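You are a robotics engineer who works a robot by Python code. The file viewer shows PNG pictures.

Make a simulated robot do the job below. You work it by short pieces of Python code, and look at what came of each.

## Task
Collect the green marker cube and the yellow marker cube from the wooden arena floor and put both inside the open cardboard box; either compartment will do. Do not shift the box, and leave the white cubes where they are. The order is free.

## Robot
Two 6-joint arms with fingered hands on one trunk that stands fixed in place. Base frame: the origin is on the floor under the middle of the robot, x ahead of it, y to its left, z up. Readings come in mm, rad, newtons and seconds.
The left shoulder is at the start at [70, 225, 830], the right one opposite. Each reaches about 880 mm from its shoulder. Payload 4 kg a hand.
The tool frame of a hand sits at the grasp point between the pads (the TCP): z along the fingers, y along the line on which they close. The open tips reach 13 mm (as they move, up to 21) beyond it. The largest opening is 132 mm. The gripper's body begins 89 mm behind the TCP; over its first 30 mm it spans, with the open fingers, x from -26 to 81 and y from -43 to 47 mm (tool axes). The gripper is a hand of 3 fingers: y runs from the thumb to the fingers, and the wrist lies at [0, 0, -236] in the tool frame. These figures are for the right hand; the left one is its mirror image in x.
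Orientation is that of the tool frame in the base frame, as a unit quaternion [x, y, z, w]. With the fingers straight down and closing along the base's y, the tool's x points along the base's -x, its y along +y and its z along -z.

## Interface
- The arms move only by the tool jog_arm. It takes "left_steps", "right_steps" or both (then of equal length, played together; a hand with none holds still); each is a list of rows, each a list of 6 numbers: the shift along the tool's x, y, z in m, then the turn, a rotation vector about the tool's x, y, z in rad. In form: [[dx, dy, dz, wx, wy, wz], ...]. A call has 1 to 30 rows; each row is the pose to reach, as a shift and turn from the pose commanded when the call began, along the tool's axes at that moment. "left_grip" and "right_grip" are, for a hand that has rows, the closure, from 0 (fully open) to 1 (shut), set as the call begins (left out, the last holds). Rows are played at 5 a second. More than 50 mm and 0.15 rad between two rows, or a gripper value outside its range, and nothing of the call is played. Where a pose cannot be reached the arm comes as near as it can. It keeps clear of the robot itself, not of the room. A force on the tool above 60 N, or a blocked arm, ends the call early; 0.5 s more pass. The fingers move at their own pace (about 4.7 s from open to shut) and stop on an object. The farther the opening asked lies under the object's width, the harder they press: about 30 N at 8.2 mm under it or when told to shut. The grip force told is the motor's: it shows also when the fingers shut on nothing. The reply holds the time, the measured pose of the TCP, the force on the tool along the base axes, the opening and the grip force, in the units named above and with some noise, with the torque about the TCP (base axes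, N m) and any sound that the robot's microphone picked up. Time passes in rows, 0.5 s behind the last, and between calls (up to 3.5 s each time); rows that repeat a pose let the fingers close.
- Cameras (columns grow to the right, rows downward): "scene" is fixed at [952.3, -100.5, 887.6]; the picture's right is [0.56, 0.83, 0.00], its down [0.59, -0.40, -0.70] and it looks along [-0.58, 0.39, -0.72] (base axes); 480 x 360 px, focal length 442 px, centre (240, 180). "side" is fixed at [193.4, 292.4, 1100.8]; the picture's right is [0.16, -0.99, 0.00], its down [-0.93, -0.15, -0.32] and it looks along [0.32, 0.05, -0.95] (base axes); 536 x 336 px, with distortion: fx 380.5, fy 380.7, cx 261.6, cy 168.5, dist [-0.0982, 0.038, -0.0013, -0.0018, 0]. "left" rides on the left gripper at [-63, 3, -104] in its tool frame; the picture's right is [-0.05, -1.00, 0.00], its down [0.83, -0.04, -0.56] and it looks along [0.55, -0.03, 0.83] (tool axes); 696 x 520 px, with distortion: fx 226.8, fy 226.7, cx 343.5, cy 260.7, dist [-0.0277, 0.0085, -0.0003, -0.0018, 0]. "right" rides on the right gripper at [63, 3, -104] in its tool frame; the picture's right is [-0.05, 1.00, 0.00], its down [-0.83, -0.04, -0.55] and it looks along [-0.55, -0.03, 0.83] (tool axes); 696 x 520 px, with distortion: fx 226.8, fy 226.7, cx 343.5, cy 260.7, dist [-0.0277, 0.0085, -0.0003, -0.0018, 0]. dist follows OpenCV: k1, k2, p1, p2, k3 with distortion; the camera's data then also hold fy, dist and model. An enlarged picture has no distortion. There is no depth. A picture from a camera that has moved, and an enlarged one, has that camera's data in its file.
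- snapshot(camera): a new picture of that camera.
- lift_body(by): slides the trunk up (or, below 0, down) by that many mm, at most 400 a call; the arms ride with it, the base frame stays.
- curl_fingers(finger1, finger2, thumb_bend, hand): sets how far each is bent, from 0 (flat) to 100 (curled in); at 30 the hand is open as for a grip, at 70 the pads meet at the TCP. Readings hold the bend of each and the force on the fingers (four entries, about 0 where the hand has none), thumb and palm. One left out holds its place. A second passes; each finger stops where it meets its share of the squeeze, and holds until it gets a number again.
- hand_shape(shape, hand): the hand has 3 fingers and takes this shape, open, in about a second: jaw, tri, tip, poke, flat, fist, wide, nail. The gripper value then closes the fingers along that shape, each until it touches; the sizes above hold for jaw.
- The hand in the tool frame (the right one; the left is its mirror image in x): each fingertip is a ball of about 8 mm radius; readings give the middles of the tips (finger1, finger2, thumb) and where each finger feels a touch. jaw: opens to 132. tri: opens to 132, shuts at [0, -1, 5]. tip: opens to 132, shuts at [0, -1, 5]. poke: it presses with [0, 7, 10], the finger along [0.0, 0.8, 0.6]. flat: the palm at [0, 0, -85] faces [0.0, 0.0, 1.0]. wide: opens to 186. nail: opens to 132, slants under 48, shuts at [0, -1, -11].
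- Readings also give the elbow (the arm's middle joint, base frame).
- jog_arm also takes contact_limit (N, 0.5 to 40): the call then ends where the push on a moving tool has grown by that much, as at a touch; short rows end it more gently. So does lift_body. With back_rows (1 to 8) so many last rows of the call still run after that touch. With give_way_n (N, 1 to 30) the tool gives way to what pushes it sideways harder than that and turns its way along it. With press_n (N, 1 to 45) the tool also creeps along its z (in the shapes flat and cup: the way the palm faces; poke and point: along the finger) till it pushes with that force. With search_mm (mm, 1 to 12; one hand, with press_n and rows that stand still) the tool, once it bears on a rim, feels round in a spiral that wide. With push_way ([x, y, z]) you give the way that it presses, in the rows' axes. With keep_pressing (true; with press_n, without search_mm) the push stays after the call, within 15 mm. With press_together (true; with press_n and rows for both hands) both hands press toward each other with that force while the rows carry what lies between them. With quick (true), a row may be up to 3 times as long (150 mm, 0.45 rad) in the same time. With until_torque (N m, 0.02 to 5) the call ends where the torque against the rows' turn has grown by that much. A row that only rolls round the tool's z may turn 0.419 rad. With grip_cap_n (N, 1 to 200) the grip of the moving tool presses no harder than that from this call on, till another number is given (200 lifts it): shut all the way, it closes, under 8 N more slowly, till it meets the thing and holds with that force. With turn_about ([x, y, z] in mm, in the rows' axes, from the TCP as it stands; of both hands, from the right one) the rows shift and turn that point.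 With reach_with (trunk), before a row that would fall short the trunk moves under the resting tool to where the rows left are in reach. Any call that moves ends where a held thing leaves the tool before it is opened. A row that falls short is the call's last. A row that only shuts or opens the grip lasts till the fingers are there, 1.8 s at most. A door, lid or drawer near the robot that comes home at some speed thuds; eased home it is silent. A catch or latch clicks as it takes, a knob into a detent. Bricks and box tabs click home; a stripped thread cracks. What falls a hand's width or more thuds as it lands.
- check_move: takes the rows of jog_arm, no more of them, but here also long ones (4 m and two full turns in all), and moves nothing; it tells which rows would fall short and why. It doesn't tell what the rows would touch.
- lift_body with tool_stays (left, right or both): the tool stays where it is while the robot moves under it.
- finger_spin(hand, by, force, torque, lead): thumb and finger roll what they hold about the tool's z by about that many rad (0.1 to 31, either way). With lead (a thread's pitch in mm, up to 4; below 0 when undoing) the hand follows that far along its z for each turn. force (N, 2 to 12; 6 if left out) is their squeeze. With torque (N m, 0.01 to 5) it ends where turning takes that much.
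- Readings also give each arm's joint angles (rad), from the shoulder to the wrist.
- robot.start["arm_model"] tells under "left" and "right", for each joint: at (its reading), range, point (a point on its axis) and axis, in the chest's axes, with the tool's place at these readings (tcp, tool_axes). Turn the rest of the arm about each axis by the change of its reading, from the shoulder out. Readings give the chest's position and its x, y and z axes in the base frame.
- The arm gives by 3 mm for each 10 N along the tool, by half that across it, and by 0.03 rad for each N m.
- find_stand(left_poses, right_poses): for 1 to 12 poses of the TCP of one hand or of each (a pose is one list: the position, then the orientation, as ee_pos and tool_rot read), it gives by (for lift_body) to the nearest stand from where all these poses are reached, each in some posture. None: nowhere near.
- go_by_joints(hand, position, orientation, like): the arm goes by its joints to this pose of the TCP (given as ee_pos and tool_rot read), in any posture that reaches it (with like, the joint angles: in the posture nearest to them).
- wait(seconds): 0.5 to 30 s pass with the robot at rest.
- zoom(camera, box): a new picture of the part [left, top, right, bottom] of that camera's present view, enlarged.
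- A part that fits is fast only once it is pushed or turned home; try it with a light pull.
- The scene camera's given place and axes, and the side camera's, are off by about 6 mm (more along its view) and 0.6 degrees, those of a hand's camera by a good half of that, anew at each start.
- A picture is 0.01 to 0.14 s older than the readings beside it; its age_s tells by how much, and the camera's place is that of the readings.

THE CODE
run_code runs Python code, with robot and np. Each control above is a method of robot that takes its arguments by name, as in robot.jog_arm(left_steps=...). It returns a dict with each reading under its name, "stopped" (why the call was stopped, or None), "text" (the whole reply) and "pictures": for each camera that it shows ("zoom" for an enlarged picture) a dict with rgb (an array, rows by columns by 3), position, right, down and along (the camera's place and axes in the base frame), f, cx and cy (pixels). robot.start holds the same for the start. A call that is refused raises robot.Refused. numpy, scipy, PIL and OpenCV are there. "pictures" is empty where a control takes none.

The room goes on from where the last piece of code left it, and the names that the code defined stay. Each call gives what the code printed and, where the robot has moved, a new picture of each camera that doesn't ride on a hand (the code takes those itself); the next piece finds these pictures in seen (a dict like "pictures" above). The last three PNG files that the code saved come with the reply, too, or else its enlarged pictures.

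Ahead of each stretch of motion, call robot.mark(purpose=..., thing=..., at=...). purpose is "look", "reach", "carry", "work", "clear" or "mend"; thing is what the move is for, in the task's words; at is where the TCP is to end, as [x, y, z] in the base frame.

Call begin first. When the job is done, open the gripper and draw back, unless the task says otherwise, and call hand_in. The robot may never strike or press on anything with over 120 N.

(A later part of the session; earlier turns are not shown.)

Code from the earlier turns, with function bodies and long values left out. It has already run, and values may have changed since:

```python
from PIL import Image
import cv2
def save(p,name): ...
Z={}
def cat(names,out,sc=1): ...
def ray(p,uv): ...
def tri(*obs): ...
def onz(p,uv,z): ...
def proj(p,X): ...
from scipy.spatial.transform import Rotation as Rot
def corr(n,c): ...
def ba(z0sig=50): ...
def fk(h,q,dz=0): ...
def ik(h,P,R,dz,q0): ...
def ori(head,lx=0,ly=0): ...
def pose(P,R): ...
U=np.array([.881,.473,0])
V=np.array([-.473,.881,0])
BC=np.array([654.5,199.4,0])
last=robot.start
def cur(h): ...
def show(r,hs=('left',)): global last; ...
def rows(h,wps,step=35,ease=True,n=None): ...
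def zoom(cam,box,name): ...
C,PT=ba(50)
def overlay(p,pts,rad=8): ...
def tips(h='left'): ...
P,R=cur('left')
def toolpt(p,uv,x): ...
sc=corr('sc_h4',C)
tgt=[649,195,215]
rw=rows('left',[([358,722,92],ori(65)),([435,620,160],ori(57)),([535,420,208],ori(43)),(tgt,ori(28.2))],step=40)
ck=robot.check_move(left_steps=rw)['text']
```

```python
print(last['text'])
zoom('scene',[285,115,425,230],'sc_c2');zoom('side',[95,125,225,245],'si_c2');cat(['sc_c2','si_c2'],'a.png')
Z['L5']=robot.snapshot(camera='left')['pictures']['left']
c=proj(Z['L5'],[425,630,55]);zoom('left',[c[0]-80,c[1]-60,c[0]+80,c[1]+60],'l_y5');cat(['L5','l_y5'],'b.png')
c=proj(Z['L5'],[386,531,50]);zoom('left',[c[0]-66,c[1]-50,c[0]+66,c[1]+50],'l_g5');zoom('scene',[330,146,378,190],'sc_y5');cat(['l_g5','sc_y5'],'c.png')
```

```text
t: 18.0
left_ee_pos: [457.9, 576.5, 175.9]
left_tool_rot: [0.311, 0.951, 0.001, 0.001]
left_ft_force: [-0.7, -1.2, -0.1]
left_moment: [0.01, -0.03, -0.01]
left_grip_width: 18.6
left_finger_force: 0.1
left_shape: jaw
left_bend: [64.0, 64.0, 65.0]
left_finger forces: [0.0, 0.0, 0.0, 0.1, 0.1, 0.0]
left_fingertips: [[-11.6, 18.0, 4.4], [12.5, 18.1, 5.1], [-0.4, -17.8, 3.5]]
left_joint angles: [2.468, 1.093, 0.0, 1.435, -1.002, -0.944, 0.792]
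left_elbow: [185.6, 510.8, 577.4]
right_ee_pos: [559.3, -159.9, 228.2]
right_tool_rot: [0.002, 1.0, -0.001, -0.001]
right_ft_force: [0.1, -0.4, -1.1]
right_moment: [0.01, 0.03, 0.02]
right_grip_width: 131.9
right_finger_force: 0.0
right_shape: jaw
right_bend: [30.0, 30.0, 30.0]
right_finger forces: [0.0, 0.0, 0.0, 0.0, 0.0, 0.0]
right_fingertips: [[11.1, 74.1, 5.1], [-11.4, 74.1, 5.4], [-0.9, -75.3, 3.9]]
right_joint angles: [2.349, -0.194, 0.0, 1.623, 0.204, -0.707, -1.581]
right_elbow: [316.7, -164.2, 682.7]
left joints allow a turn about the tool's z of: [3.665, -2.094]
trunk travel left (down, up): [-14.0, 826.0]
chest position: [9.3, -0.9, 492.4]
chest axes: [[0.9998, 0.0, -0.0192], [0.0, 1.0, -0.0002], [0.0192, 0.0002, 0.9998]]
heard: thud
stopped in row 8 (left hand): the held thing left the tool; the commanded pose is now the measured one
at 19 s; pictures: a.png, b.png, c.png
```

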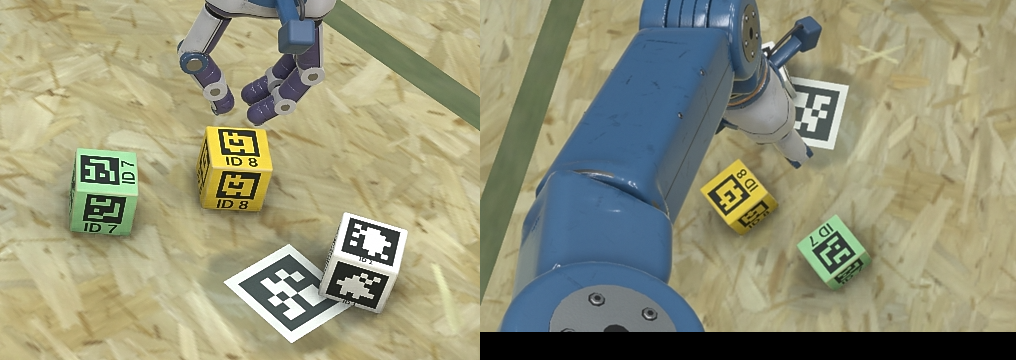

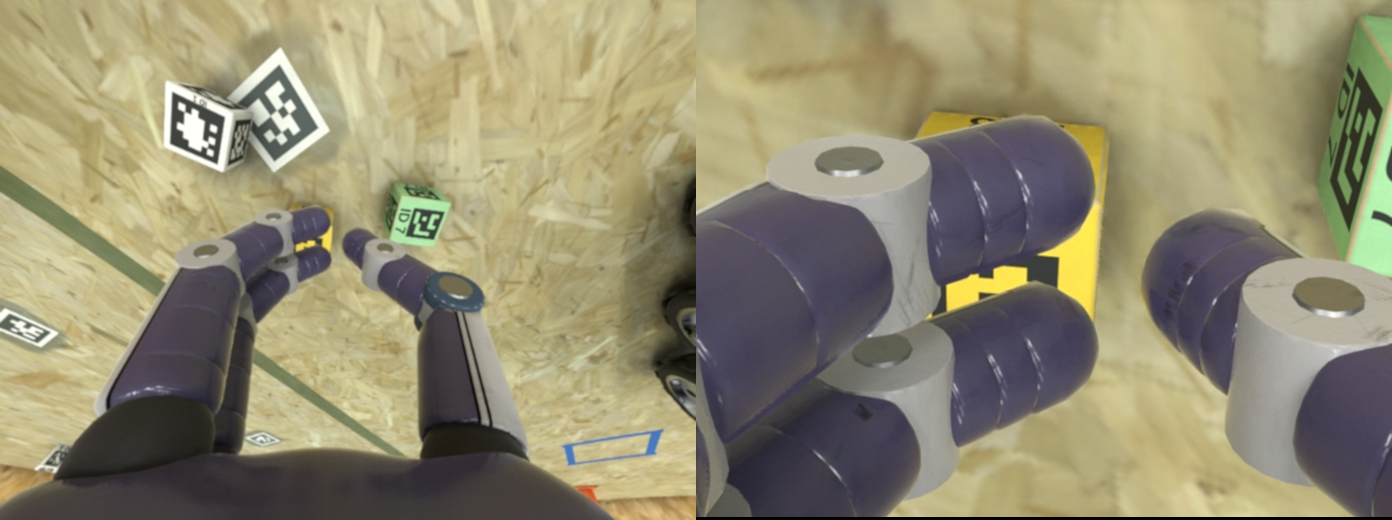

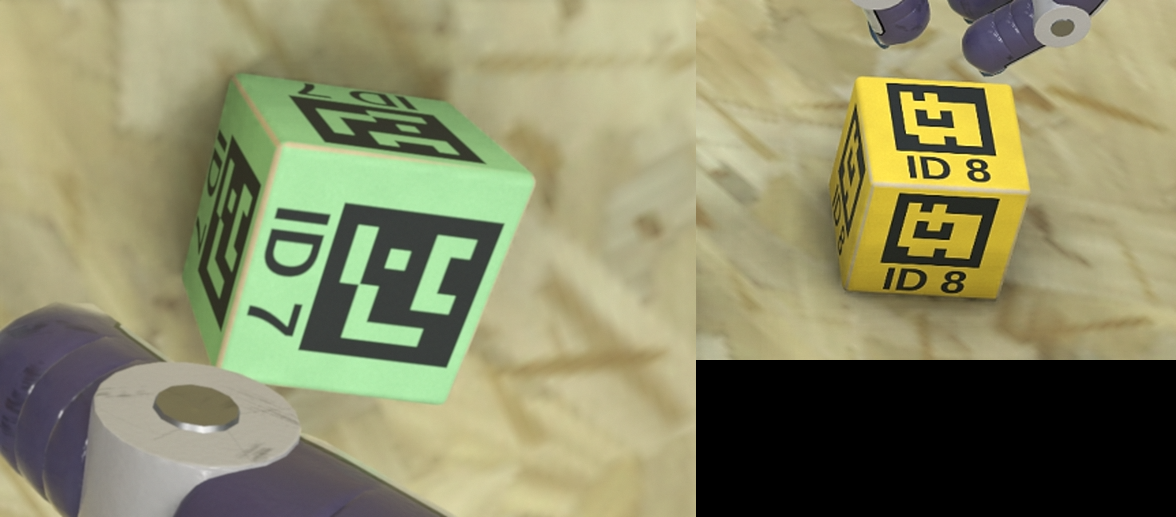

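```python
def fitcube(p,uvs,z):
    P=np.array([onz(p,uv,z) for uv in uvs]);d=np.roll(P,-1,0)-P
    return P.mean(0),np.linalg.norm(d,axis=1),np.degrees(np.arctan2(d[:,1],d[:,0]))%90
print('y new sc',fitcube(corr('sc_y5',C),[(175,185),(335,192),(316,84),(160,76)],67))
print('y old sc',fitcube(corr('sc_y',C),[(196,186),(335,171),(283,79),(148,94)],67))
print('g sc',fitcube(corr('sc_g',C),[(299,198),(295,93),(145,82),(141,188)],67))
print('y new si',fitcube(corr('si_c2',C),[(257,159),(283,197),(245,225),(220,187)],67))
print('g si',fitcube(corr('si_c2',C),[(355,214),(386,251),(346,283),(316,245)],67))
print('g hand',fitcube(Z['l_g5'],[(281,143),(537,174),(445,406),(215,381)],65))
print('g hand mk',fitcube(Z['l_g5'],[(344,203),(504,223),(448,367),(299,350)],65))
print('y old hand',fitcube(Z['l_y4'],[(141,141),(545,157),(491,452),(173,438)],65))
print('y old hand mk',fitcube(Z['l_y4'],[(220,253),(457,265),(432,438),(230,429)],65))
print('y new hand',onz(Z['l_y5'],(412,127),15),onz(Z['l_y5'],(234,111),15))
```

```text
y new sc (array([426.564, 634.06 ,  67.   ]), array([50.968, 50.609, 51.131, 51.244]), array([52.488, 51.379, 51.773, 51.571]))
y old sc (array([354.953, 715.741,  67.   ]), array([50.842, 50.515, 50.831, 50.034]), array([65.044, 65.349, 65.585, 65.336]))
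g sc (array([385.032, 521.654,  67.   ]), array([49.772, 50.605, 50.655, 51.758]), array([49.699, 50.007, 48.408, 50.963]))
y new si (array([424.991, 636.485,  67.   ]), array([51.138, 46.734, 50.009, 46.563]), array([46.202, 48.636, 45.935, 50.036]))
g si (array([384.276, 521.915,  67.   ]), array([51.173, 50.277, 50.802, 49.499]), array([50.691, 49.755, 49.819, 50.177]))
g hand (array([388.173, 529.437,  65.   ]), array([49.922, 51.362, 50.428, 51.258]), array([50.002, 49.864, 49.879, 49.298]))
g hand mk (array([383.756, 524.798,  65.   ]), array([32.153, 31.972, 32.169, 32.02 ]), array([49.61 , 49.91 , 49.697, 49.881]))
y old hand (array([357.903, 726.606,  65.   ]), array([50.917, 51.341, 51.788, 50.508]), array([66.131, 66.275, 65.203, 65.297]))
y old hand mk (array([351.848, 729.571,  65.   ]), array([32.621, 32.419, 32.527, 32.405]), array([65.22 , 65.357, 65.194, 65.525]))
y new hand [434.714 605.458  15.   ] [465.921 644.679  15.   ]
at 19 s; pictures: none, as the robot has not moved
```

```python
robot.mark(purpose='mend',thing='yellow marker cube',at=[427,641.5,41])
show(robot.jog_arm(left_steps=rows('left',[([427,641.5,105],ori(51.7))],n=8),left_grip=0.45))
Z['L6']=robot.snapshot(camera='left')['pictures']['left']
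c=proj(Z['L6'],[427,641,55]);zoom('left',[c[0]-80,c[1]-60,c[0]+80,c[1]+60],'l_y6');cat(['L6','l_y6'],'b.png')
```

```text
t 21.2 stopped None trunk [-14.0, 826.0]
left [425.8, 640.6, 106.1] head 52.1 z [ 0.001 -0.003 -1.   ] F [-0.2, -0.2, -0.2] w 72.2 gf 0.0 [0.0, 0.1, 0.0, 0.0, 0.0, 0.0] q [2.176, 1.108, 0.0, 1.199, -0.744, -0.813, 0.44] elbow [204.6, 516.7, 537.8]
  > left joints allow a turn about the tool's z of: [3.316, -2.443]
at 21 s; pictures: scene, side, b.png
```

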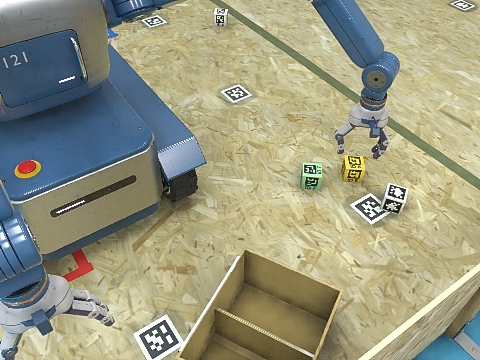

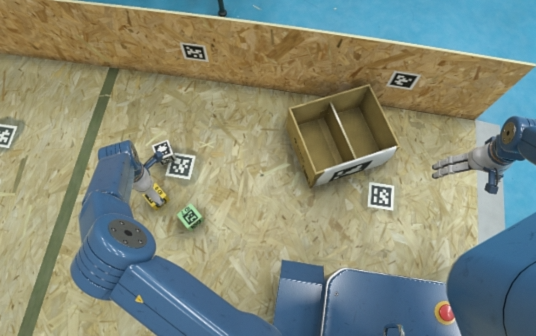

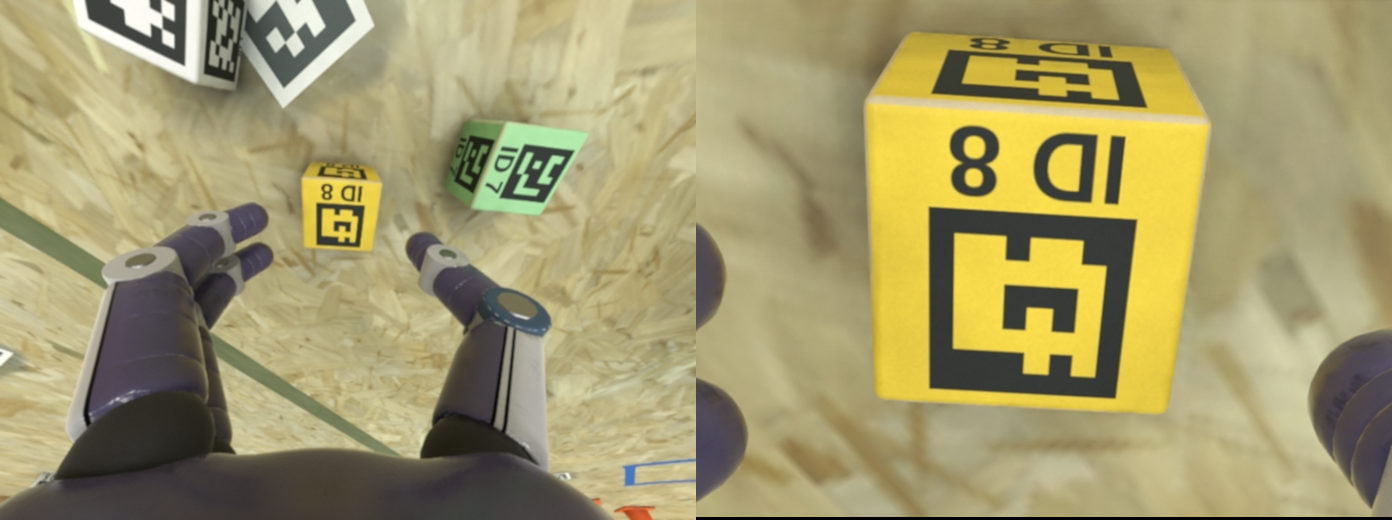

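```python
f=fitcube(Z['l_y6'],[(167,97),(517,119),(471,415),(182,399)],65);print(f)
tgt=np.array([f[0][0]-3,f[0][1]-1.5,41.]);print(tgt)
assert np.linalg.norm(tgt[:2]-[427,641])<6
show(robot.jog_arm(left_steps=rows('left',[(tgt,ori(51.7))],step=18)))
assert last['stopped'] is None and np.linalg.norm(last['left_ft_force'])<4
show(robot.jog_arm(left_steps=[[0]*6],left_grip=1.0,grip_cap_n=200))
zoom('left',[220,170,460,350],'l_y7')
robot.mark(purpose='carry',thing='yellow marker cube',at=[649,195,46])
P,R=cur('left')
show(robot.jog_arm(left_steps=rows('left',[(P+[3,-2,30],R)],n=5)))
print(last['left_moment'],last['left_fingertips'])
zoom('left',[220,170,460,350],'l_y8');cat(['l_y7','l_y8'],'a.png')
```

```text
(array([430.459, 641.601,  65.   ]), array([51.203, 50.882, 50.628, 50.676]), array([51.414, 51.293, 51.179, 51.943]))
[427.459 640.101  41.   ]
t 22.7 stopped None trunk [-14.0, 826.0]
left [428.6, 640.5, 40.7] head 51.6 z [-0.002  0.001 -1.   ] F [0.4, -0.5, -0.5] w 72.2 gf 0.0 [0.1, 0.0, 0.1, 0.0, 0.0, 0.0] q [1.847, 0.972, 0.0, 1.072, -0.346, -0.675, 0.215] elbow [253.6, 490.5, 503.5]
  > left joints allow a turn about the tool's z of: [3.142, -2.793]
t 24.9 stopped None trunk [-14.0, 826.0]
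left [427.0, 640.0, 42.4] head 51.6 z [ 0.003  0.001 -1.   ] F [0.1, 0.6, -0.6] w 46.9 gf 29.9 [14.2, 13.6, 0.0, 0.0, 27.8, 0.0] q [1.848, 0.97, 0.0, 1.072, -0.344, -0.675, 0.216] elbow [253.1, 491.5, 502.6]
  > left_touch: [[-12.1, 27.4, 4.2], [12.1, 27.2, 5.2], [0.7, -25.4, 3.2]]
  > left joints allow a turn about the tool's z of: [3.142, -2.793]
t 26.2 stopped None trunk [-14.0, 826.0]
left [430.4, 637.8, 72.0] head 51.6 z [ 0.003  0.001 -1.   ] F [-0.3, 0.8, -0.3] w 46.9 gf 30.4 [14.1, 13.6, 0.0, 0.0, 27.8, 0.0] q [1.99, 1.021, 0.0, 1.134, -0.525, -0.723, 0.325] elbow [238.2, 504.1, 521.3]
  > left_touch: [[-10.7, 27.8, 5.3], [12.6, 26.6, 4.6], [0.5, -24.5, 2.8]]
  > left joints allow a turn about the tool's z of: [3.316, -2.618]
[-0.02, 0.02, 0.0] [[-11.8, 31.9, 5.4], [12.5, 31.8, 6.1], [-0.2, -31.0, 3.0]]
at 26 s; pictures: scene, side, a.png
```

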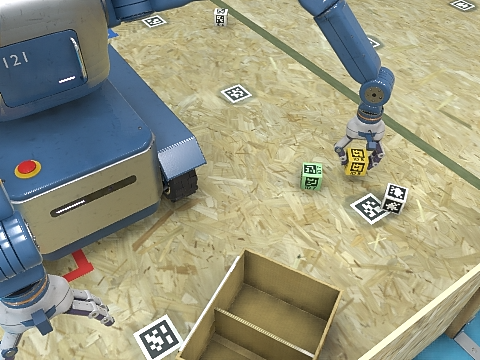

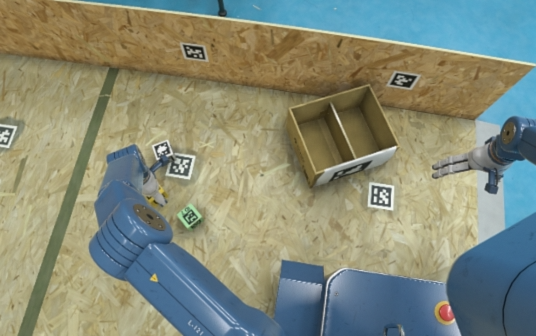

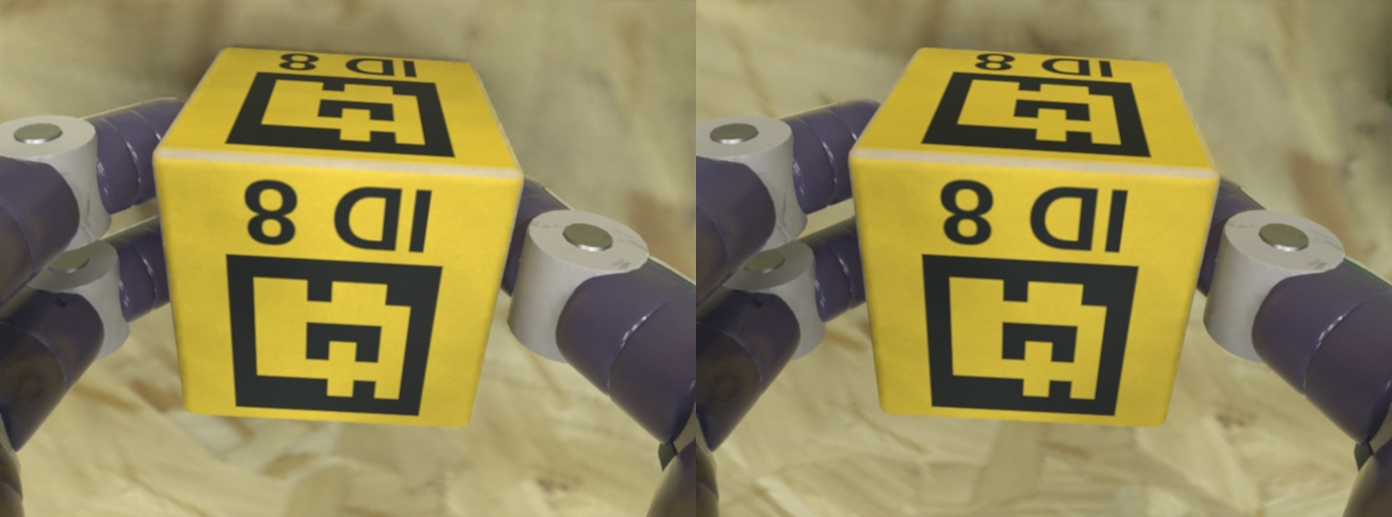

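```python
def overlay(p,pts,rad=8):
    im=np.ascontiguousarray(np.asarray(p['rgb']).astype(np.uint8)).copy()
    for X in pts:
        dep=(np.array(X)-p['position'])@p['along'];uv=proj(p,X)
        if dep>5 and np.abs(uv).max()<3000: cv2.circle(im,(int(round(uv[0])),int(round(uv[1]))),max(2,int(p['f']*rad/dep)),(255,0,0),1)
    return {'rgb':im}
tgt=[649,197,205]
rw=rows('left',[([442,620,118],ori(50.5)),([490,530,175],ori(46)),([555,400,202],ori(39)),(tgt,ori(28.2))],step=30)
ck=robot.check_move(left_steps=rw)['text'];print(len(rw),ck)
if 'every row' in ck:
    robot.mark(purpose='carry',thing='yellow marker cube',at=[649,197,46])
    show(robot.jog_arm(left_steps=rw))
    Z['L9']=robot.snapshot(camera='left')['pictures']['left']
    Z['o1']=overlay(Z['L9'],[PT[k] for k in ('b1','b2','b3','b4','d2')],2)
    Image.fromarray(Z['o1']['rgb']).resize((1392,1040),Image.LANCZOS).save('a.png')
```

```text
20 every row is in reach
left fingertips at the last pose, as now bent (base frame): [[682.0, 201.0, 198.0], [671.0, 222.0, 198.0], [621.0, 182.0, 200.0]]
t 31.3 stopped None trunk [-14.0, 826.0]
left [646.8, 196.2, 203.1] head 28.0 z [-0.001 -0.002 -1.   ] F [0.4, -0.3, -1.0] w 46.9 gf 29.6 [14.2, 13.6, 0.0, 0.1, 27.8, 0.0] q [2.065, -0.058, 0.0, 1.138, 0.037, -0.909, 0.52] elbow [366.1, 207.8, 604.9]
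  > left_touch: [[-12.5, 26.8, 4.9], [12.0, 26.0, 4.9], [-0.7, -25.1, 2.9]]
  > left joints allow a turn about the tool's z of: [3.491, -2.443]
at 31 s; pictures: scene, side, a.png
```

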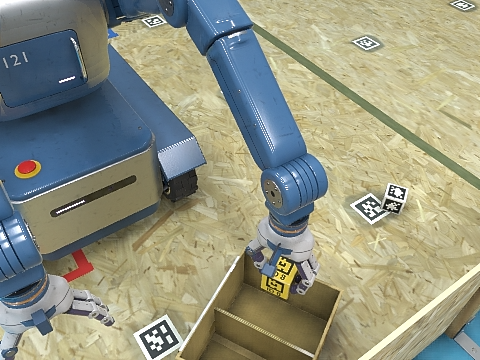

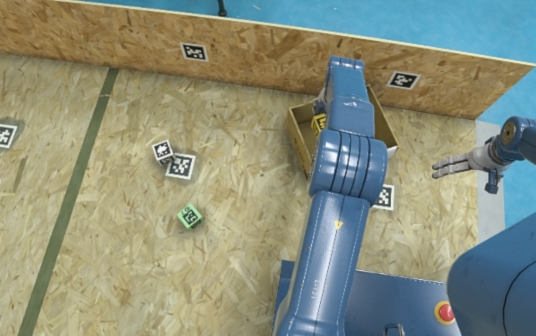

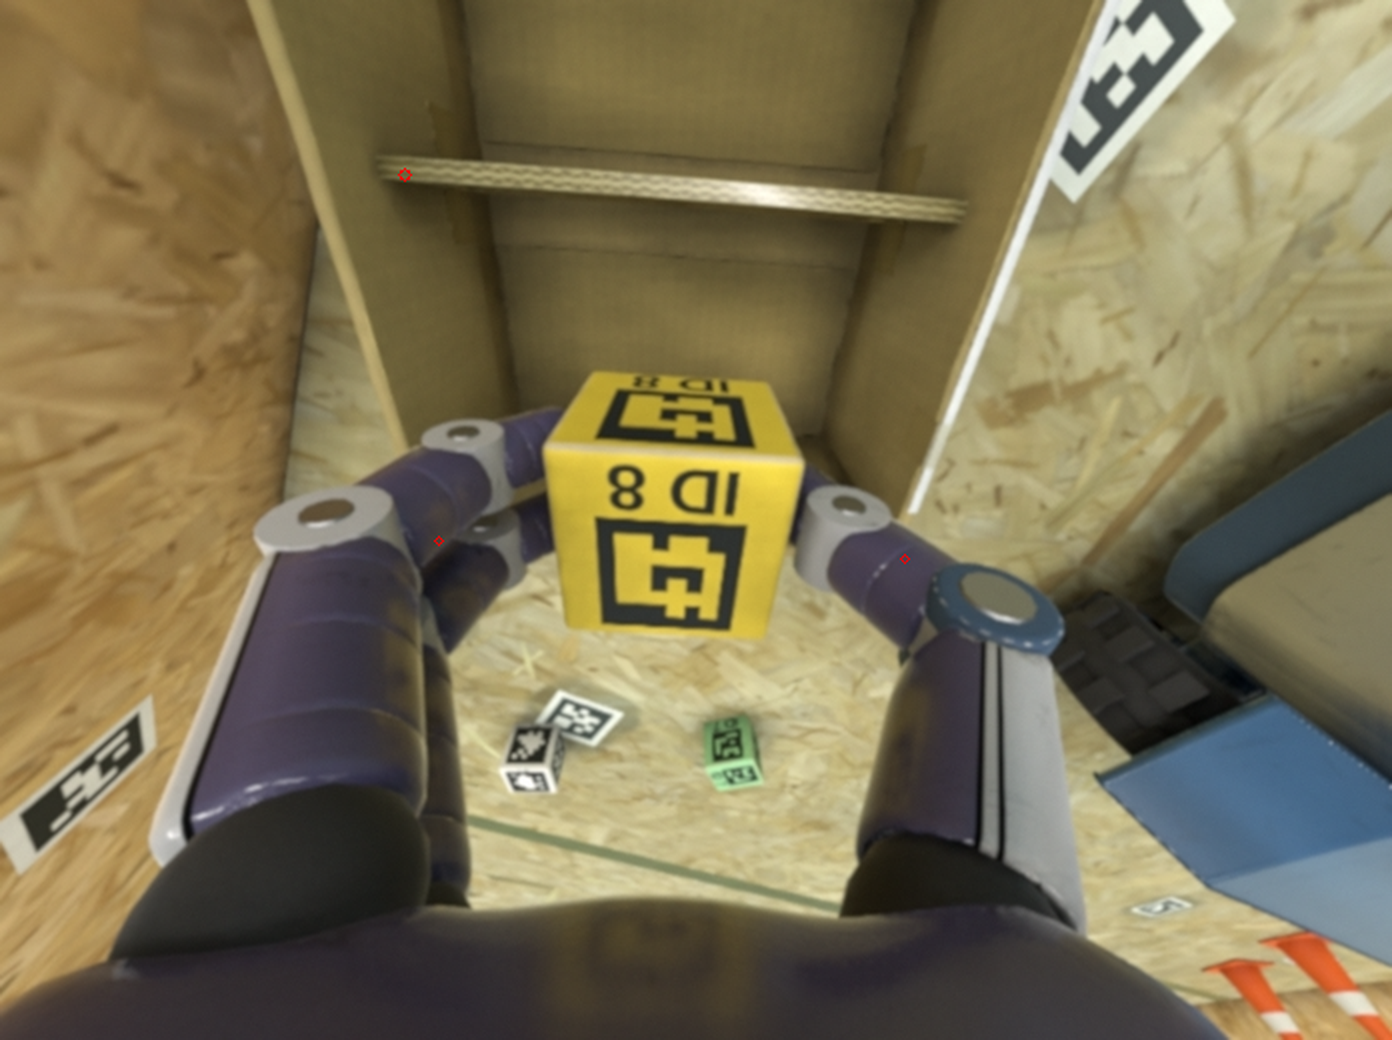

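```python
def hc(p):
    p=dict(p);P,R=cur('left');p['position']=p['position']+R@np.array([2,-2.8,0]);return p
L9=hc(Z['L9'])
def uvz(X): d=np.array(X)-BC;return np.array([d@U,d@V,X[2]]).round(1)
for nm,uv,z in [('div far',(378,167),120),('div near',(965,211),120),('rim far in',(268,0),146),('rim far in',(408,445),146),('rim far out',(250,10),146),('rim near in',(1097,0),146),('rim near in',(906,505),146),('rim near out',(1118,5),146),('floor far',(470,50),19),('floor far',(517,400),19),('floor near',(910,30),19),('floor near corner',(826,435),19)]:
    print(nm,uvz(onz(L9,(uv[0]/2,uv[1]/2),z)))
print('tcp',uvz(cur('left')[0]))
print(tri((L9,(189,83.5)),(Z['r_b'],(366,391))))
```

```text
div far [ 95.8 -71.3 120. ]
div near [-102.9  -69.4  120. ]
rim far in [  97.5 -100.9  146. ]
rim far in [ 97.6  16.7 146. ]
rim far out [102.7 -99.  146. ]
rim near in [-105.5 -111.7  146. ]
rim near in [-103.9   34.3  146. ]
rim near out [-111.1 -111.1  146. ]
floor far [  94.9 -122.1   19. ]
floor far [98.7 42.  19. ]
floor near [-104.2 -139.1   19. ]
floor near corner [-107.7   56.3   19. ]
tcp [ -8.3   0.8 203.1]
(array([767.384, 180.172, 127.324]), [np.float64(1.4), np.float64(1.4)])
at 31 s; pictures: none, as the robot has not moved
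```

```python
pl=BC-6*U-4*V
robot.mark(purpose='carry',thing='yellow marker cube',at=list(map(float,pl+[0,0,46])))
show(robot.jog_arm(left_steps=rows('left',[(pl+[0,0,58],ori(28.2))],step=25)))
assert last['stopped'] is None and np.linalg.norm(last['left_ft_force'])<3
show(robot.jog_arm(left_steps=rows('left',[(pl+[0,0,39],ori(28.2))],n=7,ease=False),contact_limit=2.5))
Z['L10']=robot.snapshot(camera='left')['pictures']['left'];zoom('scene',[170,243,345,360],'sc_b3');cat(['L10','sc_b3'],'a.png')
```

```text
t 33.3 stopped None trunk [-14.0, 826.0]
left [649.9, 194.7, 57.2] head 28.0 z [-0.003 -0.001 -1.   ] F [0.5, 0.0, -0.7] w 46.9 gf 29.5 [14.5, 14.4, 0.0, 0.0, 28.7, 0.0] q [1.686, -0.054, 0.0, 0.864, 0.009, -0.806, 0.538] elbow [395.7, 208.9, 484.5]
  > left_touch: [[-11.6, 27.2, 4.9], [12.2, 26.6, 5.2], [0.1, -25.0, 3.0]]
  > left joints allow a turn about the tool's z of: [3.491, -2.443]
t 35.1 stopped stopped in row 6 (left hand): the force on the tool changed by as much as was asked; the commanded pose now lies on the row's line, as far along as the tool got trunk [-14.0, 826.0]
left [653.8, 193.6, 47.7] head 28.6 z [-0.     0.007 -1.   ] F [0.3, -0.1, 0.6] w 46.9 gf 30.1 [14.7, 14.6, 0.0, 0.1, 29.1, 0.0] q [1.651, -0.059, 0.0, 0.822, -0.003, -0.808, 0.56] elbow [393.9, 206.9, 476.5]
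  > left_touch: [[-12.1, 26.4, 6.2], [11.6, 26.1, 5.0], [0.9, -26.0, 3.1]]
  > left joints allow a turn about the tool's z of: [3.491, -2.443]
  > stopped in row 6 (left hand): the force on the tool changed by as much as was asked; the commanded pose now lies on the row's line, as far along as the tool got
at 35 s; pictures: scene, side, a.png
```

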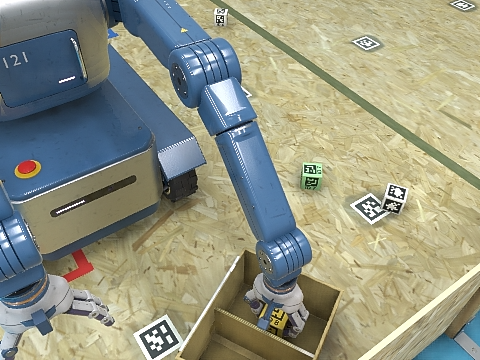

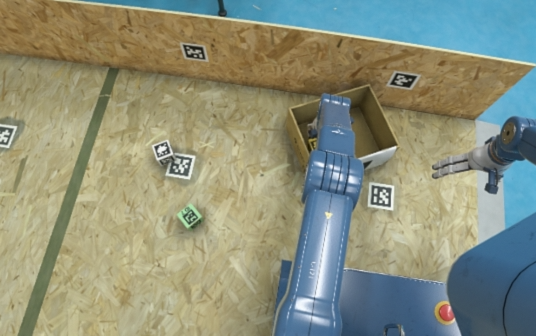

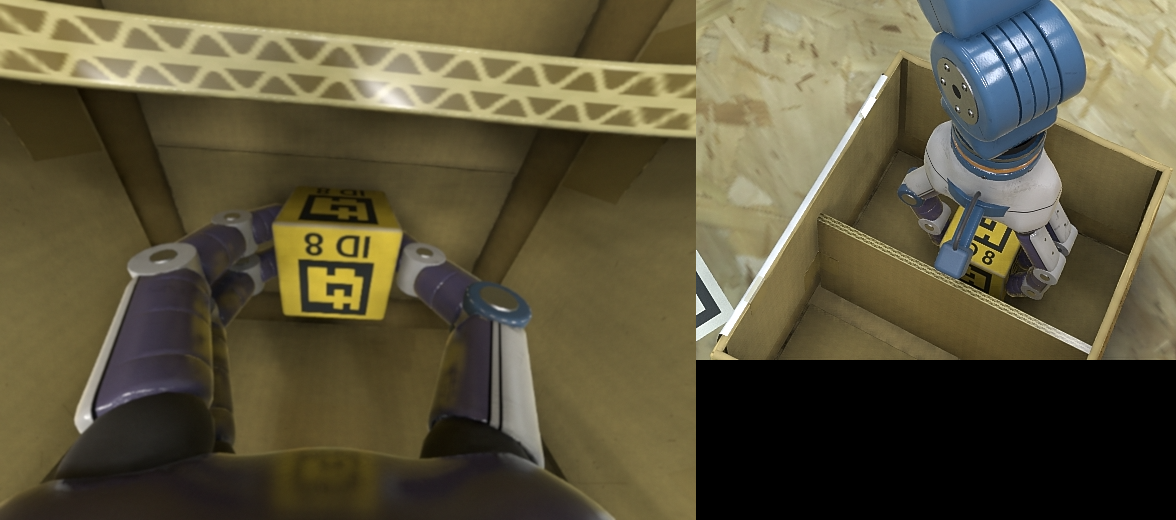

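```python
def grid(xr,yr,zr,n=7): return np.array(np.meshgrid(np.linspace(*xr,n),np.linspace(*yr,3),np.linspace(*zr,n*2))).reshape(3,-1).T
HP={'tips':grid((-21,21),(-54,54),(-5,13)),'fing':grid((-25,25),(-76,76),(-58,-10)),'prox':grid((-25,25),(-62,62),(-85,-58)),'palm':grid((-28,28),(-47,47),(-138,-85)),'cam':grid((-81,-45),(-15,20),(-125,-89))}
WALLS={'div':([-104,-72.5,0],[97,-65.5,124]),'out':([-110,-195,0],[103,-189.5,149]),'near':([-111,-195,0],[-104,59,149]),'far':([97,-195,0],[103,59,149]),'left':([-110,53,0],[103,59,149])}
def clear(P,R):
    out={}
    for k,pts in HP.items():
        X=P+pts@R.T-BC;X=np.c_[X@U,X@V,X[:,2]]
        for w,(lo,hi) in WALLS.items():
            out[k,w]=np.linalg.norm(np.maximum(0,np.maximum(np.array(lo)-X,X-np.array(hi))),axis=1).min()
    return sorted([(round(float(v),1),k) for k,v in out.items()])
q0=last['left_joint angles']
for ly in (-12,-16,-20,-24):
    best=max((clear(BC-14*U+v*V+[0,0,48],ori(28.2,0,ly))[0][0],v) for v in range(-150,-105))
    P=BC-14*U+best[1]*V+[0,0,48];R=ori(28.2,0,ly);q,e=ik('left',P,R,-349,q0)
    print(ly,best,P,clear(P,R)[:4],q,round(e,1),'wrist dir',-R[:,2])
q=q0
for P,R in [([653,194,190],ori(28.2)),([560,340,190],ori(5,0,-7)),([450,470,160],ori(-25,0,-15)),([392,532,105],ori(-40.3,0,-20)),([385,528,43],ori(-40.3,0,-20))]:
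    q,e=ik('left',np.array(P,float),R,-349,q);pts=fk('left',q,-349)[2];print(P,q,round(e,1),pts[3].round(),pts[5].round())
```

```text
-12 (5.6, -123) [700.345  84.415  48.   ] [(5.6, ('palm', 'div')), (6.5, ('cam', 'out')), (8.6, ('prox', 'div')), (13.9, ('fing', 'div'))] [ 1.342 -0.151  0.     0.187  0.156 -1.031  0.566] 3.1 wrist dir [-0.098  0.183  0.978]
-16 (8.0, -132) [704.602  76.486  48.   ] [(8.0, ('cam', 'out')), (8.2, ('palm', 'div')), (12.0, ('prox', 'div')), (14.0, ('fing', 'near'))] [ 1.335 -0.142  0.     0.187  0.23  -0.995  0.517] 0.9 wrist dir [-0.13   0.243  0.961]
-20 (10.5, -141) [708.859  68.557  48.   ] [(10.5, ('palm', 'div')), (10.7, ('cam', 'out')), (14.0, ('fing', 'near')), (15.9, ('prox', 'div'))] [ 1.382 -0.134  0.     0.299  0.329 -0.904  0.44 ] 0.0 wrist dir [-0.162  0.301  0.94 ]
-24 (11.9, -150) [713.116  60.628  48.   ] [(11.9, ('palm', 'div')), (13.0, ('cam', 'out')), (14.0, ('fing', 'near')), (15.0, ('tips', 'out'))] [ 1.402 -0.126  0.     0.361  0.433 -0.841  0.355] 0.0 wrist dir [-0.192  0.358  0.914]
[653, 194, 190] [ 1.991 -0.059  0.     1.035  0.03  -0.955  0.529] 0.0 [377. 205. 585.] [653. 194. 426.]
[560, 340, 190] [ 2.233  0.392  0.     1.49  -0.175 -0.74  -0.093] 0.0 [324. 348. 641.] [557. 369. 425.]
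[450, 470, 160] [ 2.316  0.909  0.     1.478 -0.561 -0.96  -0.713] 0.0 [236. 479. 594.] [476. 525. 388.]
[392, 532, 105] [ 2.12   0.998  0.     1.29  -0.517 -1.052 -1.181] 0.0 [235. 495. 547.] [444. 594. 327.]
[385, 528, 43] [ 1.875  0.908  0.     1.208 -0.287 -0.933 -1.33 ] 0.0 [269. 479. 512.] [437. 590. 265.]
at 35 s; pictures: none, as the robot has not moved
```

```python
def ori2(head,lx,ly): return ori(head,lx,0)@Rot.from_rotvec([0,np.radians(ly),0]).as_matrix()
for lx,ly,u in ((0,-22,-15),(-3,-22,-13),(-5,-22,-11),(-3,-25,-13)):
    R=ori2(28.2,lx,ly)
    best=max((clear(BC+u*U+v*V+[0,0,49],R)[0][0],v) for v in range(-155,-105))
    P=BC+u*U+best[1]*V+[0,0,49];q,e=ik('left',P,R,-349,q0)
    print(lx,ly,best,P,clear(P,R)[:5],q,round(e,1))
    wp=[([653,194,190],ori(28.2)),([450,470,160],ori(-25,0,-15)),([385,528,105],ori(-40.3,0,ly)),([385,528,43],ori(-40.3,0,ly)),([450,470,180],ori(-25,0,ly)),(P+25*V+[0,0,150],R),(P+[0,0,-4],R)]
    print(robot.check_move(left_steps=[rows('left',[w],n=1,ease=False)[0] for w in wp])['text'])
```

```text
0 -22 (12.3, -147) [710.816  62.798  49.   ] [(12.3, ('cam', 'out')), (12.9, ('palm', 'div')), (13.0, ('fing', 'near')), (18.1, ('tips', 'out')), (19.4, ('prox', 'div'))] [ 1.402 -0.133  0.     0.347  0.382 -0.864  0.399] 0.0
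every row is in reach
left fingertips at the last pose, as now bent (base frame): [[743.0, 65.0, 45.0], [733.0, 85.0, 36.0], [683.0, 46.0, 42.0]]
-3 -22 (11.6, -147) [712.578  63.744  49.   ] [(11.6, ('cam', 'out')), (11.8, ('fing', 'near')), (12.1, ('palm', 'div')), (18.1, ('tips', 'out')), (19.4, ('prox', 'div'))] [ 1.487 -0.144  0.     0.525  0.403 -0.73   0.353] 0.0
every row is in reach
left fingertips at the last pose, as now bent (base frame): [[745.0, 66.0, 47.0], [735.0, 86.0, 38.0], [685.0, 47.0, 41.0]]
-5 -22 (10.9, -147) [714.34  64.69  49.  ] [(10.9, ('cam', 'out')), (11.3, ('palm', 'div')), (11.8, ('fing', 'near')), (18.1, ('tips', 'out')), (19.4, ('prox', 'div'))] [ 1.518 -0.151  0.     0.593  0.408 -0.663  0.335] 0.0
every row is in reach
left fingertips at the last pose, as now bent (base frame): [[747.0, 67.0, 48.0], [737.0, 87.0, 39.0], [687.0, 48.0, 40.0]]
-3 -25 (11.8, -153) [715.416  58.458  49.   ] [(11.8, ('fing', 'near')), (12.0, ('tips', 'out')), (12.2, ('palm', 'div')), (13.0, ('cam', 'out')), (18.0, ('fing', 'out'))] [ 1.488 -0.137  0.     0.545  0.491 -0.699  0.274] 0.0
every row is in reach
left fingertips at the last pose, as now bent (base frame): [[748.0, 61.0, 47.0], [738.0, 80.0, 37.0], [688.0, 42.0, 41.0]]
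at 35 s; pictures: scene, side
```

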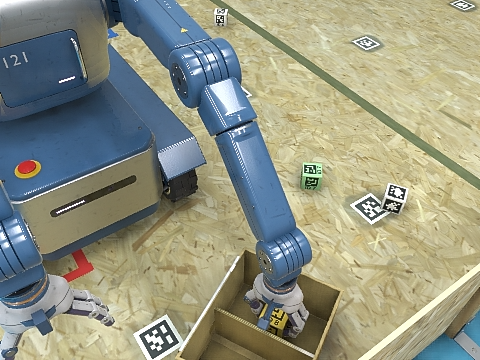

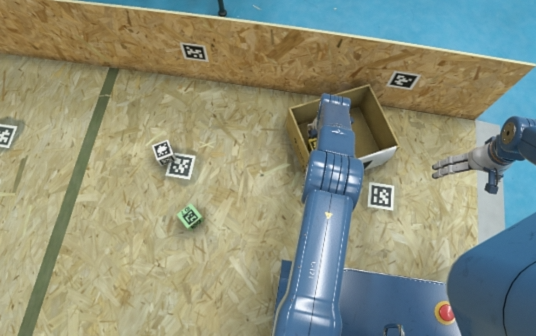

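```python
P,R=cur('left')
robot.mark(purpose='clear',thing='yellow marker cube',at=list(map(float,P)))
show(robot.jog_arm(left_steps=[[0]*6],left_grip=0.44))
assert last['left_grip_width']>68
RG=ori(-40.3,0,-22);PG=np.array([386.2,529.4,42.5])
pre=PG-65*RG[:,2]
rw=rows('left',[(pl+[0,0,105],ori(28.2)),(pl+[0,0,165],ori(28.2)),([625,240,195],ori(21,0,-2)),([540,370,190],ori(-3,0,-10)),([450,495,155],ori(-28,0,-18)),(pre,RG)],step=34)
ck=robot.check_move(left_steps=rw)['text'];print(len(rw),ck)
assert 'every row' in ck
robot.mark(purpose='reach',thing='green marker cube',at=list(map(float,PG)))
show(robot.jog_arm(left_steps=rw))
Z['L11']=robot.snapshot(camera='left')['pictures']['left']
c=proj(Z['L11'],[385,528,50]);zoom('left',[c[0]-80,c[1]-60,c[0]+80,c[1]+60],'l_g11');cat(['L11','l_g11'],'b.png')
```

```text
t 36.3 stopped None trunk [-14.0, 826.0]
left [653.7, 193.4, 47.6] head 28.6 z [-0.001  0.005 -1.   ] F [0.4, -0.5, -0.1] w 72.9 gf 0.2 [0.0, 0.0, 0.0, 0.0, 0.0, 0.0] q [1.651, -0.059, 0.0, 0.82, -0.003, -0.812, 0.56] elbow [393.9, 206.9, 476.5]
  > left joints allow a turn about the tool's z of: [3.491, -2.443]
20 every row is in reach
left fingertips at the last pose, as now bent (base frame): [[428.0, 509.0, 101.0], [443.0, 526.0, 92.0], [366.0, 577.0, 97.0]]
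t 41.3 stopped None trunk [-14.0, 826.0]
left [401.7, 548.2, 101.9] head -40.7 z [-0.247 -0.284 -0.926] F [-0.1, -0.5, -0.1] w 73.0 gf 0.1 [0.0, 0.0, 0.1, 0.0, 0.1, 0.0] q [1.993, 0.942, 0.0, 1.14, -0.353, -1.108, -1.319] elbow [253.9, 484.8, 531.2]
  > left joints allow a turn about the tool's z of: [1.571, -4.189]
at 41 s; pictures: scene, side, b.png
```

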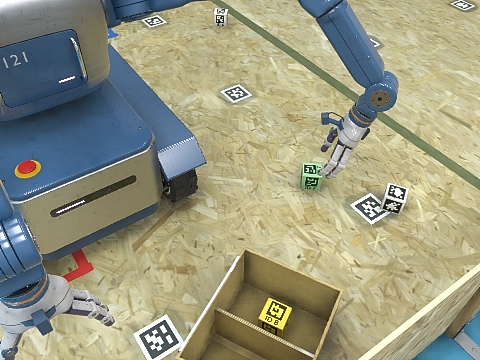

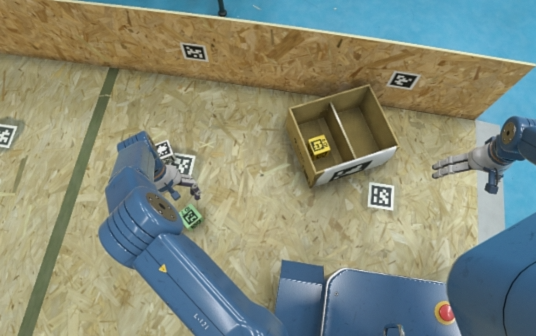

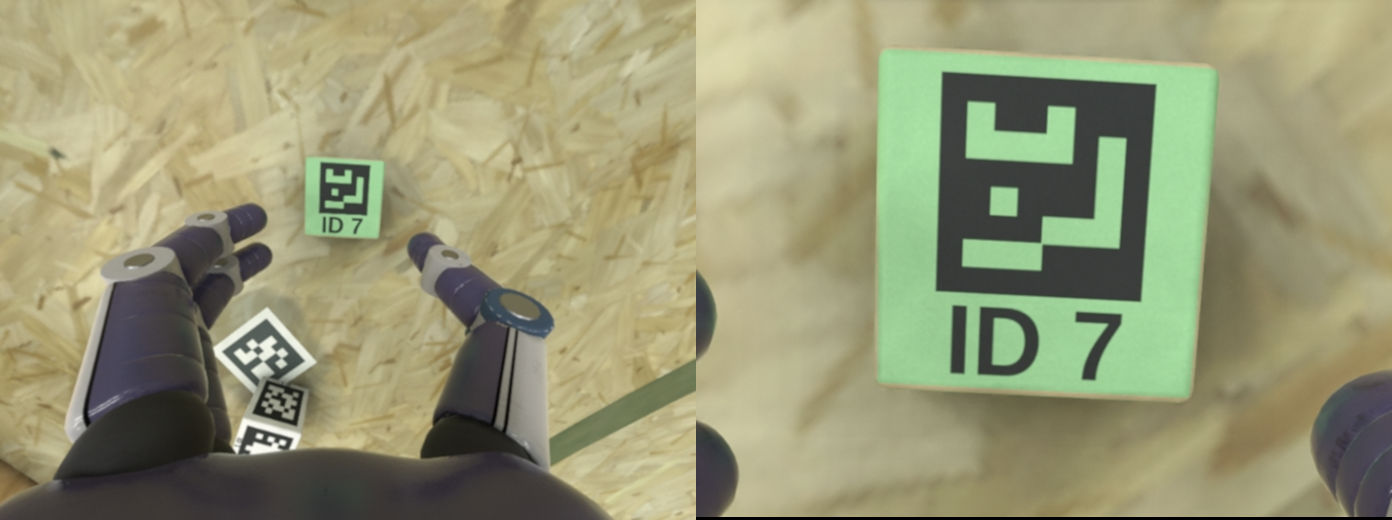

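```python
f=fitcube(hc(Z['l_g11']),[(183,45),(524,64),(495,404),(179,387)],65.5);print(f)
PG=np.array([f[0][0],f[0][1],38])-5*RG[:,2];print(PG)
assert np.linalg.norm(PG[:2]-[386,529])<7
robot.mark(purpose='reach',thing='green marker cube',at=list(map(float,PG)))
show(robot.jog_arm(left_steps=rows('left',[(PG,RG)],step=18)))
assert last['stopped'] is None and np.linalg.norm(last['left_ft_force'])<4
show(robot.jog_arm(left_steps=[[0]*6],left_grip=1.0))
PGm,RGm=cur('left')
zoom('left',[220,160,460,340],'l_g12');zoom('scene',[275,130,365,200],'sc_g12');cat(['l_g12','sc_g12'],'a.png')
```

```text
(array([382.435, 527.44 ,  65.5  ]), array([51.086, 51.271, 50.686, 50.846]), array([49.545, 49.171, 49.066, 49.621]))
[383.646 528.868  42.636]
t 43.1 stopped None trunk [-14.0, 826.0]
left [383.7, 529.5, 42.5] head -40.0 z [-0.237 -0.29  -0.927] F [0.2, -0.1, -0.4] w 73.0 gf 0.0 [0.0, 0.0, 0.0, 0.0, 0.0, 0.0] q [1.833, 0.902, 0.0, 1.164, -0.215, -0.962, -1.391] elbow [269.7, 477.5, 503.6]
  > left joints allow a turn about the tool's z of: [1.571, -4.363]
t 44.7 stopped None trunk [-14.0, 826.0]
left [383.6, 529.6, 42.5] head -40.0 z [-0.237 -0.29  -0.927] F [-0.1, 0.3, -0.1] w 46.1 gf 30.0 [14.0, 13.8, 0.0, 0.1, 27.9, 0.0] q [1.833, 0.902, 0.0, 1.164, -0.215, -0.962, -1.391] elbow [269.7, 477.5, 503.6]
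  > left_touch: [[-11.9, 25.9, 5.3], [12.3, 25.6, 5.5], [-0.2, -26.5, 3.8]]
  > left joints allow a turn about the tool's z of: [1.571, -4.363]
at 45 s; pictures: scene, side, a.png
```

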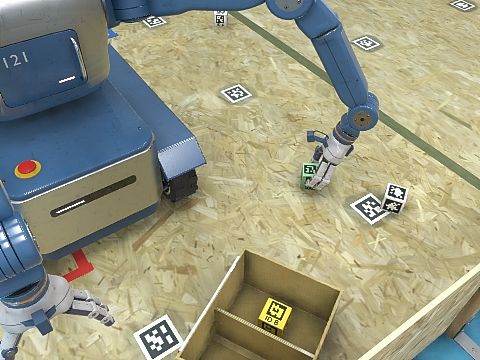

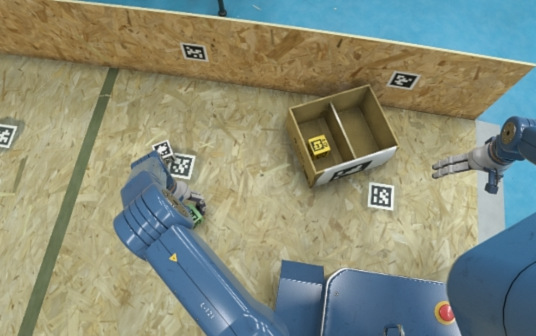

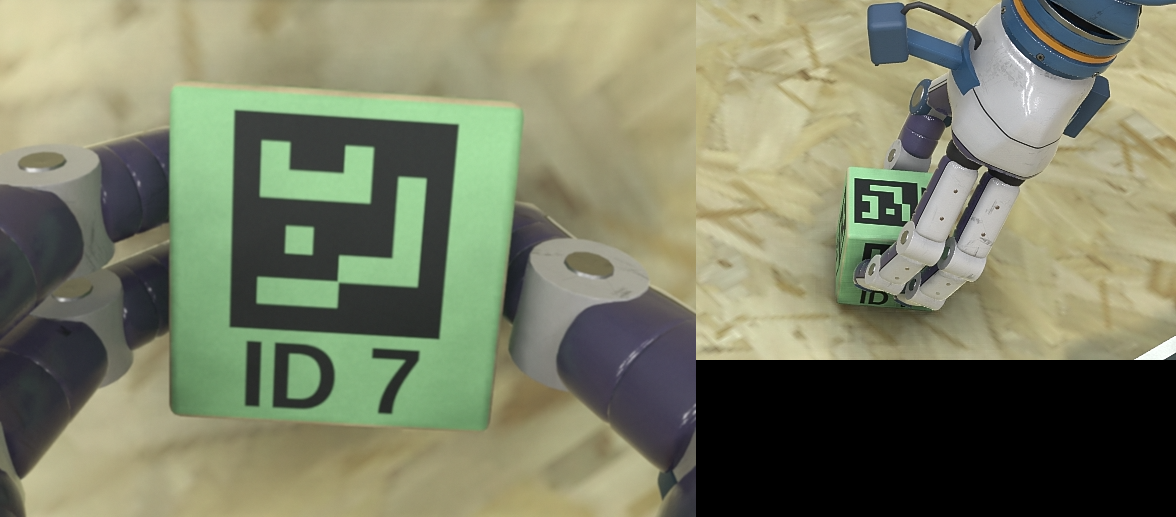

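```python
RF=ori2(28.2,-2,-22);PF=BC-13*U-146*V+[0,0,48]
up=BC-13*U-134*V+[0,0,200]
rw=rows('left',[([388,527,85],ori(-39,0,-22)),([435,470,160],ori(-26,0,-22)),([530,340,202],ori(-4,0,-22)),([630,190,205],ori2(17,-1,-22)),(up,RF)],step=30)
ck=robot.check_move(left_steps=rw)['text'];print(len(rw),ck)
assert 'every row' in ck
robot.mark(purpose='carry',thing='green marker cube',at=list(map(float,PF)))
show(robot.jog_arm(left_steps=rw))
Z['L13']=robot.snapshot(camera='left')['pictures']['left']
pts=[BC+u*U+v*V+[0,0,z] for u in (-104,-50,0,50,97) for v,z in ((-189.5,148),(-189.5,20),(-72.5,123),(-72.5,20))]
Z['o1']=overlay(hc(Z['L13']),pts,1)
Image.fromarray(Z['o1']['rgb']).resize((1392,1040),Image.LANCZOS).save('a.png')
print(uvz(cur('left')[0]))
```

```text
24 every row is in reach
left fingertips at the last pose, as now bent (base frame): [[740.0, 77.0, 200.0], [730.0, 97.0, 191.0], [680.0, 58.0, 194.0]]
t 50.5 stopped None trunk [-14.0, 826.0]
left [708.2, 74.2, 196.3] head 28.1 z [ 0.204 -0.312 -0.928] F [-0.1, 0.2, -1.1] w 46.0 gf 30.2 [14.6, 14.3, 0.1, 0.0, 28.9, 0.1] q [1.967, -0.148, 0.0, 1.004, 0.511, -0.744, 0.283] elbow [376.2, 175.9, 577.9]
  > left_touch: [[-11.5, 25.6, 4.6], [12.2, 26.2, 5.2], [0.5, -26.4, 4.2]]
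  > left joints allow a turn about the tool's z of: [3.316, -2.618]
[ -11.9 -135.7  196.3]
at 51 s; pictures: scene, side, a.png
```

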